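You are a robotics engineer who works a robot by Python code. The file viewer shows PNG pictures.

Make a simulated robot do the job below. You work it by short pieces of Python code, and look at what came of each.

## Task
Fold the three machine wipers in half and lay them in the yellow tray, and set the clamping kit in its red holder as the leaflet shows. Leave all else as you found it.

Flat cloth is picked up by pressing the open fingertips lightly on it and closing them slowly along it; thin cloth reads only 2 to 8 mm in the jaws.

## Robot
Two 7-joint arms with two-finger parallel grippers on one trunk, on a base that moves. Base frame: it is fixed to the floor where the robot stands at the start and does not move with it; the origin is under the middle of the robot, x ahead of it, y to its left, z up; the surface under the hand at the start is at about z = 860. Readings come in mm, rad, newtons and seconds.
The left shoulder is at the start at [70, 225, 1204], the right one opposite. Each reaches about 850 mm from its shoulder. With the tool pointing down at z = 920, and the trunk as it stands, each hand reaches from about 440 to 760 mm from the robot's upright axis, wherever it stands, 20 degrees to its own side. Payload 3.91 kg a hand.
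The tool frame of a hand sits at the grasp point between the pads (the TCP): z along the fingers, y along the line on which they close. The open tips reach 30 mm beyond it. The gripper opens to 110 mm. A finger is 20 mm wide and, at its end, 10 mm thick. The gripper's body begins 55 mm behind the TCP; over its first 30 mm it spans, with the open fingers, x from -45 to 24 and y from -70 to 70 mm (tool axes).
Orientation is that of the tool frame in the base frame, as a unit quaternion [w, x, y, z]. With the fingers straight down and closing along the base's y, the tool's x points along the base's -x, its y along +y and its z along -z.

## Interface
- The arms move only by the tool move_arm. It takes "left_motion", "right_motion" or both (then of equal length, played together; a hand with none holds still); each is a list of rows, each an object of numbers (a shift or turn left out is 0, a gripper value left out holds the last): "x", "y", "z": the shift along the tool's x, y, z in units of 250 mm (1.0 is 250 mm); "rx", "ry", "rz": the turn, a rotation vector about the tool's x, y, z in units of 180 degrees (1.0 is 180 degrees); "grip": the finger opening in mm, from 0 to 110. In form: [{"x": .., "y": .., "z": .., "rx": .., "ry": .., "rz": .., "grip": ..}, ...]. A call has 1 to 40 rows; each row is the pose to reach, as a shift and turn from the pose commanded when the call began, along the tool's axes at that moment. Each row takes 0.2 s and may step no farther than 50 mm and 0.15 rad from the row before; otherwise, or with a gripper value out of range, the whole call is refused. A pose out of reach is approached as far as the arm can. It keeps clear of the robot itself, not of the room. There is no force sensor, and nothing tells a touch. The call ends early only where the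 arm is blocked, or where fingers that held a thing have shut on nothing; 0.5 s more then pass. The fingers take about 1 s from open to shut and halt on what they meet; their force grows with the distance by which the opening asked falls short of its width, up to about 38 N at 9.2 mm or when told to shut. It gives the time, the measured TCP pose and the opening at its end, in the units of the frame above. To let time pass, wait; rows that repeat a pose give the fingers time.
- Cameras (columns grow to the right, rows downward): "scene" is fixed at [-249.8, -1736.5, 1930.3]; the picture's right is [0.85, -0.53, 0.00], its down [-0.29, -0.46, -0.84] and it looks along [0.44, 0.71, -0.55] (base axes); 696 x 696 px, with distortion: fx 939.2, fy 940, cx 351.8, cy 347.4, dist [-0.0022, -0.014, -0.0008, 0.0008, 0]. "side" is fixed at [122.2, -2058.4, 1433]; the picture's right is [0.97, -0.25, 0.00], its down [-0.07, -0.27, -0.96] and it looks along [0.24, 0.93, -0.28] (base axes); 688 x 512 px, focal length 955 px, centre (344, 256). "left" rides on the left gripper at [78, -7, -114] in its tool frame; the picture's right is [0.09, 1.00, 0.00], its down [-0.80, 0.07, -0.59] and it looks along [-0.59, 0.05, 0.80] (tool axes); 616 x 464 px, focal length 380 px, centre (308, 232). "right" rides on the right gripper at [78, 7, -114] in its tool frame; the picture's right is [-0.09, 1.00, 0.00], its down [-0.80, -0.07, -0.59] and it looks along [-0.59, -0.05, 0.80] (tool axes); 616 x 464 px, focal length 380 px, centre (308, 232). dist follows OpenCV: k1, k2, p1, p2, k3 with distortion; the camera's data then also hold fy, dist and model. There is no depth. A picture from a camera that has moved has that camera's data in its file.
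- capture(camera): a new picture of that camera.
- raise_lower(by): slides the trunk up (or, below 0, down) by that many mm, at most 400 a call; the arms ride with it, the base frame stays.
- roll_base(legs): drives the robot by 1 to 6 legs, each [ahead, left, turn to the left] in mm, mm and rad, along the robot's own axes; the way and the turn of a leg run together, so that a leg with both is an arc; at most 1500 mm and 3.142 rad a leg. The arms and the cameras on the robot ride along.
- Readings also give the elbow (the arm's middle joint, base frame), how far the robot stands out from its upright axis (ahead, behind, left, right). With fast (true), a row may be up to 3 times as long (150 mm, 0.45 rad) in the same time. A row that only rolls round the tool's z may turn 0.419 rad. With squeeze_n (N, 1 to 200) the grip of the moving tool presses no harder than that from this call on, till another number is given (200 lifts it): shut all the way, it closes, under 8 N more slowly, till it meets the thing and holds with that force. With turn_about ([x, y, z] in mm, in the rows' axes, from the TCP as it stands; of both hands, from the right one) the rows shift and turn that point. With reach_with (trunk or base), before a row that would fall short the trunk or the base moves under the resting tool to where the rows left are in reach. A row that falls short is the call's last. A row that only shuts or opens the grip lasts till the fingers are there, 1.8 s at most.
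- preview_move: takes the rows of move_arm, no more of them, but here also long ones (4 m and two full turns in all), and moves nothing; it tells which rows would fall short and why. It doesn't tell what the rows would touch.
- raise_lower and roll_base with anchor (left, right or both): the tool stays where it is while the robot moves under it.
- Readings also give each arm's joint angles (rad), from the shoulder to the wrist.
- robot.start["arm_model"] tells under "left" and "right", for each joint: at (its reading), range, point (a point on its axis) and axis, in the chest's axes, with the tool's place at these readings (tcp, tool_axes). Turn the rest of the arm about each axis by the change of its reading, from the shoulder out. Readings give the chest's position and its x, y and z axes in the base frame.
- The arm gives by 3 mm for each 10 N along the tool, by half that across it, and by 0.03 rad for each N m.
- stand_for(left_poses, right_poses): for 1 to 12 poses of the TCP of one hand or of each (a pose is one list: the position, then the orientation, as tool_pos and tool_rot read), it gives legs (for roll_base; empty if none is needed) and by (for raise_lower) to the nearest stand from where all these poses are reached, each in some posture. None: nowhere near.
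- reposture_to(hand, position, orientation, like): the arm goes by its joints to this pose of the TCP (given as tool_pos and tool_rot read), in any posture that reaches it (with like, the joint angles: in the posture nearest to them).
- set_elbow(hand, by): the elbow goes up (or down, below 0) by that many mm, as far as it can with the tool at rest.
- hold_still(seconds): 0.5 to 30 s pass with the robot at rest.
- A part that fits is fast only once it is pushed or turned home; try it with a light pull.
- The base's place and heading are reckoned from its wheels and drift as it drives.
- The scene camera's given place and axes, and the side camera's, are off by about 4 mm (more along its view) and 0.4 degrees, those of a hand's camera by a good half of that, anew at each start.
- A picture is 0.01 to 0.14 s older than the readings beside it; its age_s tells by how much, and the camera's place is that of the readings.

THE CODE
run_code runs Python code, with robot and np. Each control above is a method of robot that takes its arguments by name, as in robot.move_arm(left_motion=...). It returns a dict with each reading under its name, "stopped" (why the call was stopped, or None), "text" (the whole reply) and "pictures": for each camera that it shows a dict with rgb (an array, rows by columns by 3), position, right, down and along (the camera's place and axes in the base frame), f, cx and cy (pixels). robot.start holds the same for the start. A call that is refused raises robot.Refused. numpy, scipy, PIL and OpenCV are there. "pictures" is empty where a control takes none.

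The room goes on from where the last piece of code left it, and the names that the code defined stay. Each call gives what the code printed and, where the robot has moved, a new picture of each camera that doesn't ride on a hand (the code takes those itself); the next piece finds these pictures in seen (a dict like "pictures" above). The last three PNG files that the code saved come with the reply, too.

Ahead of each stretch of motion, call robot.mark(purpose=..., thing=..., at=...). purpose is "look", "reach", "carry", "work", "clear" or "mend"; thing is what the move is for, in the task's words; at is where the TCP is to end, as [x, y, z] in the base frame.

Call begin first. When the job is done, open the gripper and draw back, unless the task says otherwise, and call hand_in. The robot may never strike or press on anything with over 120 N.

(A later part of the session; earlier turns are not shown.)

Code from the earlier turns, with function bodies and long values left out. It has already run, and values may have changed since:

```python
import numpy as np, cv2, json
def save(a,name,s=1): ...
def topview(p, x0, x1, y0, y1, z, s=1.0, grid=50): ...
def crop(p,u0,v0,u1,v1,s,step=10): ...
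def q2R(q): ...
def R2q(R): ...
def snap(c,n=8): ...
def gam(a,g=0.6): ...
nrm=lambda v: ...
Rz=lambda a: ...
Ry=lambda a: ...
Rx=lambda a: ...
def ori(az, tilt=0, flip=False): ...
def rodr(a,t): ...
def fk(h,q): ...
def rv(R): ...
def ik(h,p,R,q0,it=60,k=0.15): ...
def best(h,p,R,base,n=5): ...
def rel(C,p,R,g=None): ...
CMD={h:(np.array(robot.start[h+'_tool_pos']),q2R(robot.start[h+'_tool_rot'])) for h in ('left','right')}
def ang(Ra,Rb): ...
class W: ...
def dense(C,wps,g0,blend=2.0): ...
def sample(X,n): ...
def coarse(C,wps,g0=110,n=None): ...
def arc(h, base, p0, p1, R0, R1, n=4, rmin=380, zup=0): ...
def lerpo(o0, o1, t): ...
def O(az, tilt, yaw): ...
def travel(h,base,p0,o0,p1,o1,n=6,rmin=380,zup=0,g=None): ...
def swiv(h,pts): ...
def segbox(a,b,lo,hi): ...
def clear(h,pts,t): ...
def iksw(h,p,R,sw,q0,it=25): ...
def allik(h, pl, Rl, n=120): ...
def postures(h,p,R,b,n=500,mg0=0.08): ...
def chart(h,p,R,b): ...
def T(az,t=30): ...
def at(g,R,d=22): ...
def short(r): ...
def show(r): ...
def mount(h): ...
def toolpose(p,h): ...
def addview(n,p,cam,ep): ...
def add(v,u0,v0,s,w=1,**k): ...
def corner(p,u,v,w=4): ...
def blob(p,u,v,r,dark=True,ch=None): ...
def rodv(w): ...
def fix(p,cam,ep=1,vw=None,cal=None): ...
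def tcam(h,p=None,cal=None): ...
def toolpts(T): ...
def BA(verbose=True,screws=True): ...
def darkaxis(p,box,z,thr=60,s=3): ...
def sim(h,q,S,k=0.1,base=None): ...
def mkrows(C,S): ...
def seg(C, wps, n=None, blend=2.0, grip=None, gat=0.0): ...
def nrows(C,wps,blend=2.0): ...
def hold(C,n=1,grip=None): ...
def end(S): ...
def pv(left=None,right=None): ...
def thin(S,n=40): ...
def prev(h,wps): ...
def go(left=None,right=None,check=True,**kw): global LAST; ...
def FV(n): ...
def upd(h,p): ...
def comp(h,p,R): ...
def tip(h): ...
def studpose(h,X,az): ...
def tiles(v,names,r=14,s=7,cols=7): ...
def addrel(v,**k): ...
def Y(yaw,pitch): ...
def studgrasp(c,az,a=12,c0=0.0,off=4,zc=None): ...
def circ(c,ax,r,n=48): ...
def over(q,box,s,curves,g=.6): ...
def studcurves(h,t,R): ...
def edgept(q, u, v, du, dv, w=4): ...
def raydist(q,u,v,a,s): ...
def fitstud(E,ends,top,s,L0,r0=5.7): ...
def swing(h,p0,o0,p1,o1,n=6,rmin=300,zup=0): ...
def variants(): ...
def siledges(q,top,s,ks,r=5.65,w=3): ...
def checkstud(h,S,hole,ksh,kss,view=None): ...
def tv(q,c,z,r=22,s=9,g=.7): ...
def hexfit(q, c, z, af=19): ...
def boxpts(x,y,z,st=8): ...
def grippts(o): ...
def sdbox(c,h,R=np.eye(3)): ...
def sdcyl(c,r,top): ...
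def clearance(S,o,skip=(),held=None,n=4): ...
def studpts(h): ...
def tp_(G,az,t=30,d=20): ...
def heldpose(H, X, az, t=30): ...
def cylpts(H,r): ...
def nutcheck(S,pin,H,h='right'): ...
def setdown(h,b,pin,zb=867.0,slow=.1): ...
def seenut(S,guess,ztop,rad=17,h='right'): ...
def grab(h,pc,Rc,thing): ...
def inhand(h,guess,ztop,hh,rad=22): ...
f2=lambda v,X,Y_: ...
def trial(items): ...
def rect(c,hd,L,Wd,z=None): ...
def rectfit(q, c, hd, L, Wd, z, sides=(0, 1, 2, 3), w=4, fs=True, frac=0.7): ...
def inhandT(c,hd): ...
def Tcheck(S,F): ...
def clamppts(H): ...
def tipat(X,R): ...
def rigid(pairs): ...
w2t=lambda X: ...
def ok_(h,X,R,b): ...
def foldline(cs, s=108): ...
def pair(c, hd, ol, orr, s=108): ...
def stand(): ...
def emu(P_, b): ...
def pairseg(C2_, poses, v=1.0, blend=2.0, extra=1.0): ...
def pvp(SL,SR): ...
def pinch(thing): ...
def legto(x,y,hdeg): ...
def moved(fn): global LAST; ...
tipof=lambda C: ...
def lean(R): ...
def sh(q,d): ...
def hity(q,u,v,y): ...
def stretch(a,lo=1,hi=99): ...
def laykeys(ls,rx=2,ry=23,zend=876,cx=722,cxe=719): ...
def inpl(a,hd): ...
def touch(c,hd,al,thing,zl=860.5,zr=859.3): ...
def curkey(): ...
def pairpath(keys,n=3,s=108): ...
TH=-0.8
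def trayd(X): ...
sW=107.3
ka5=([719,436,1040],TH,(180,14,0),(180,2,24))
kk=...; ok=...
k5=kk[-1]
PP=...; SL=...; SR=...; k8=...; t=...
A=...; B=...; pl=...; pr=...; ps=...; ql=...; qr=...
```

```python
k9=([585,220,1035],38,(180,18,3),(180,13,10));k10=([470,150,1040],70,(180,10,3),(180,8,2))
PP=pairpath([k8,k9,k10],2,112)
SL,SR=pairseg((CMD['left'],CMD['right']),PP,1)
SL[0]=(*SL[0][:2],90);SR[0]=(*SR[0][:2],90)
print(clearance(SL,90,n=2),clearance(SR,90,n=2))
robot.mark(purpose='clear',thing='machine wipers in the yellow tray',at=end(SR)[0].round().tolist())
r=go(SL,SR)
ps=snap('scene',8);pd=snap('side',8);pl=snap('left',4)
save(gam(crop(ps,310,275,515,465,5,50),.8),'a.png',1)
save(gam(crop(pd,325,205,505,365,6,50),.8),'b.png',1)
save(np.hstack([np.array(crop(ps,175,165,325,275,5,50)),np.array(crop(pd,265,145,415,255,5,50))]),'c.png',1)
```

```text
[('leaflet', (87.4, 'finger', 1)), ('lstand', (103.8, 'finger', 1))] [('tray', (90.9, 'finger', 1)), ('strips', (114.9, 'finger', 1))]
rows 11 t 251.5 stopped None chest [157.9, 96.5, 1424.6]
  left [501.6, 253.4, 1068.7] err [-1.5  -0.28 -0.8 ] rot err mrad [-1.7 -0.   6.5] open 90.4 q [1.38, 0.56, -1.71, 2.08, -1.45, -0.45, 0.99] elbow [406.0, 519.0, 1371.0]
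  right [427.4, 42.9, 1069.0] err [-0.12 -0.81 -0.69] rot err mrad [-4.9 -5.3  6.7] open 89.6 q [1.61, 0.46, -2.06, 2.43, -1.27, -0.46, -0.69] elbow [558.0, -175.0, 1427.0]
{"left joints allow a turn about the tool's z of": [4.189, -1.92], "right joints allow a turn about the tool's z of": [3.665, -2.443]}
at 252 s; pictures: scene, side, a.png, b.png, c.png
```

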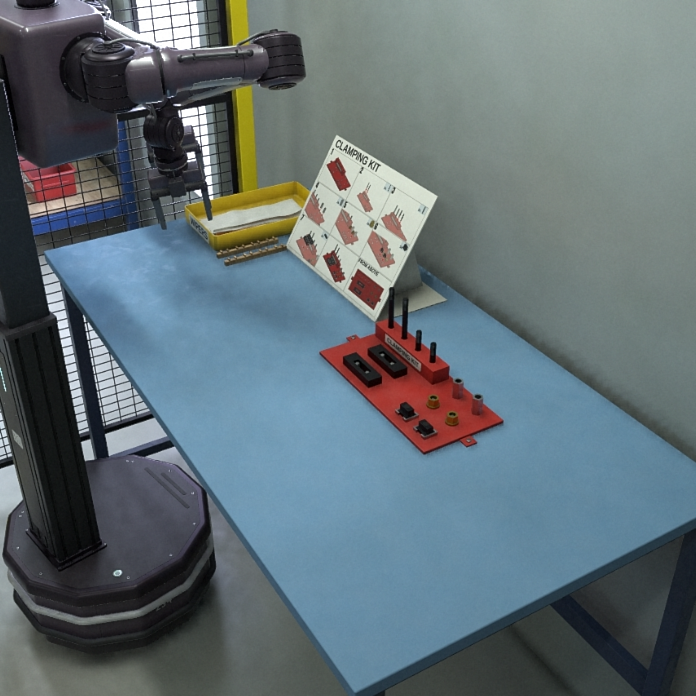

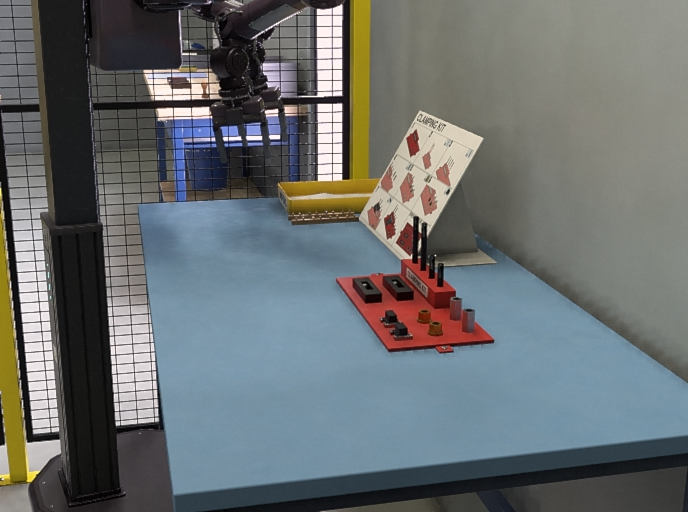

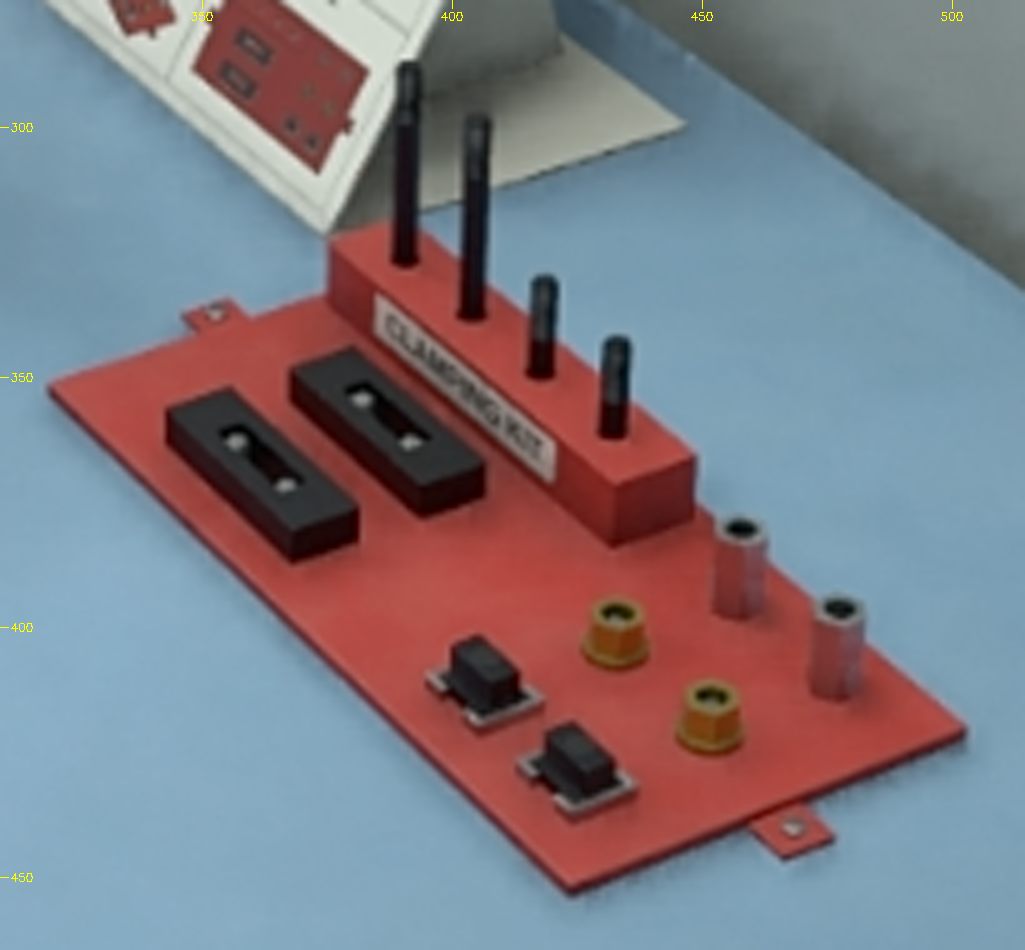

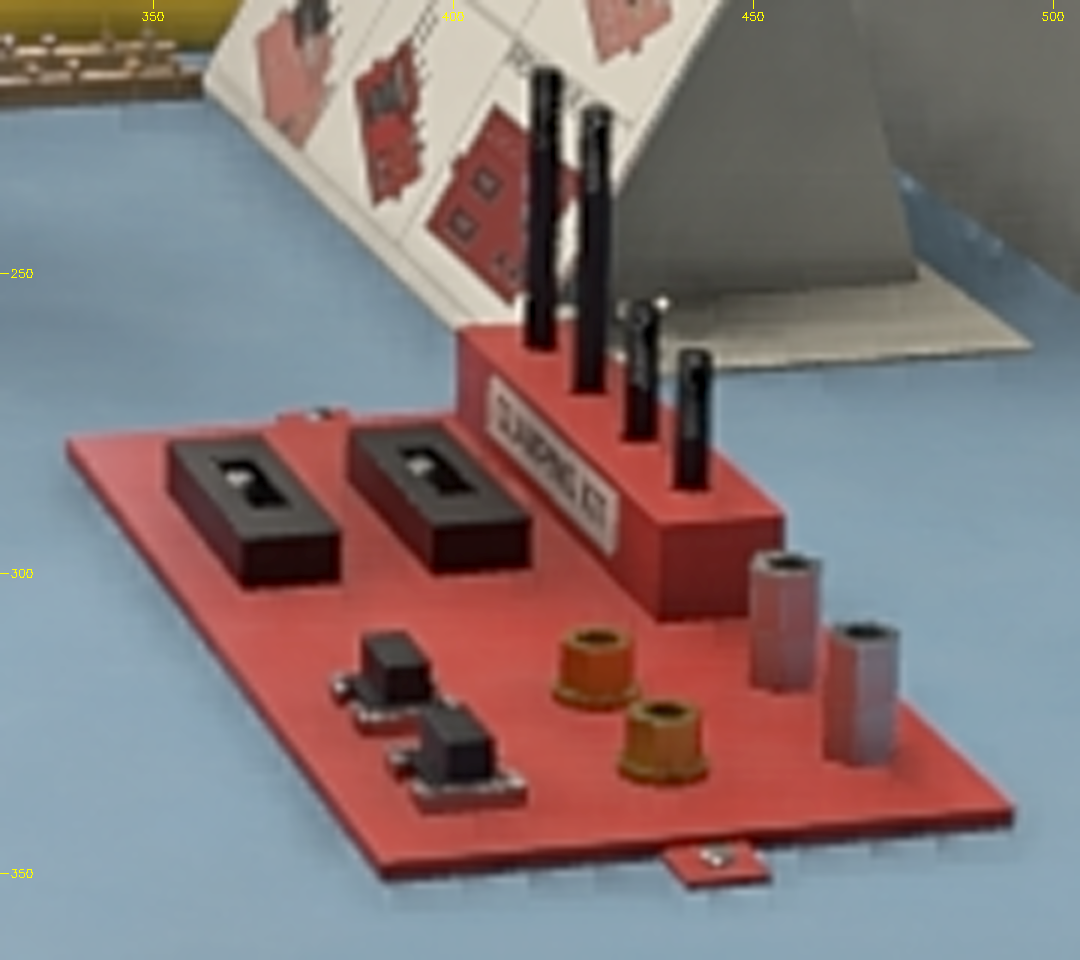

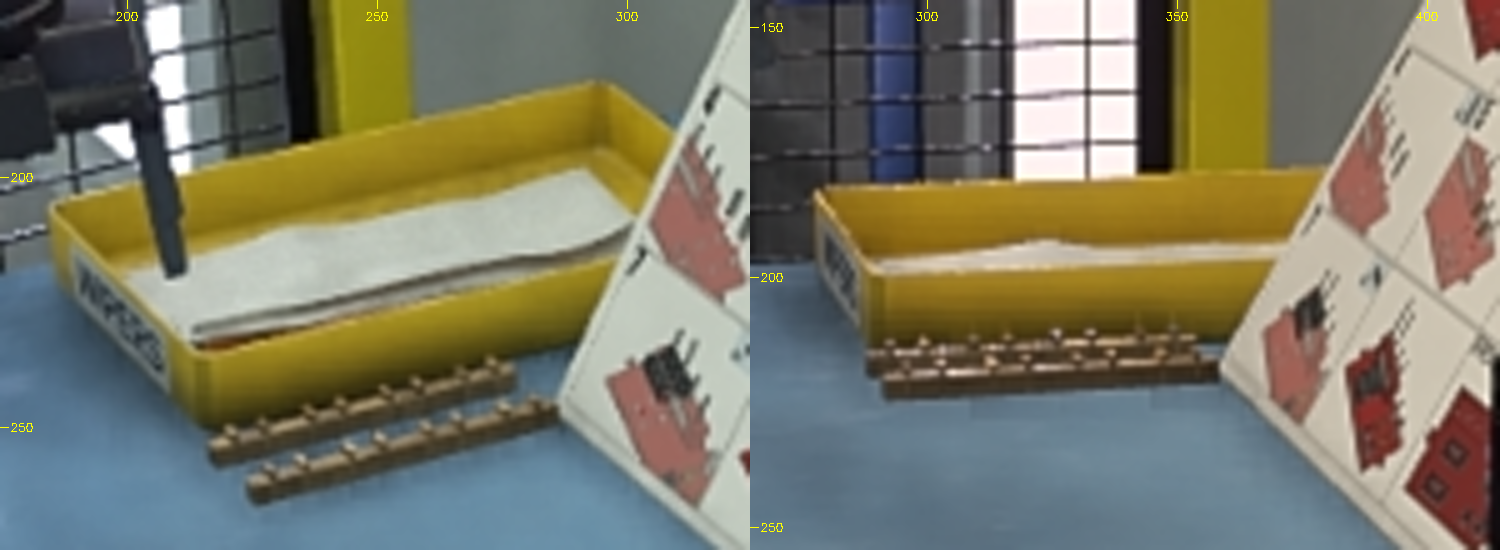

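```python
s0=robot.start['pictures']['scene']
save(np.vstack([np.array(crop(s0,160,120,520,470,2,50)),np.array(crop(ps,160,120,520,470,2,50))]),'a.png',1)
```

```text
at 252 s; pictures: a.png
```

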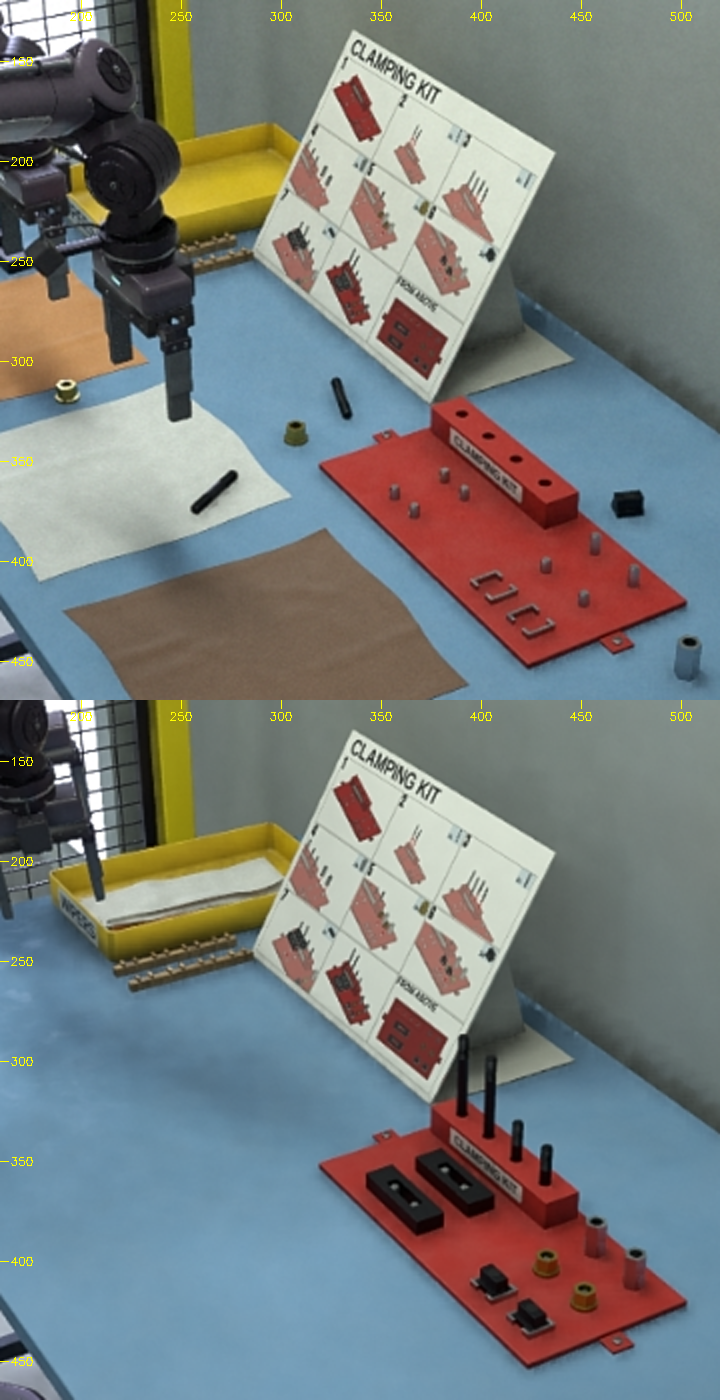

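Request:
hand_in()

```text
Handed in.
```

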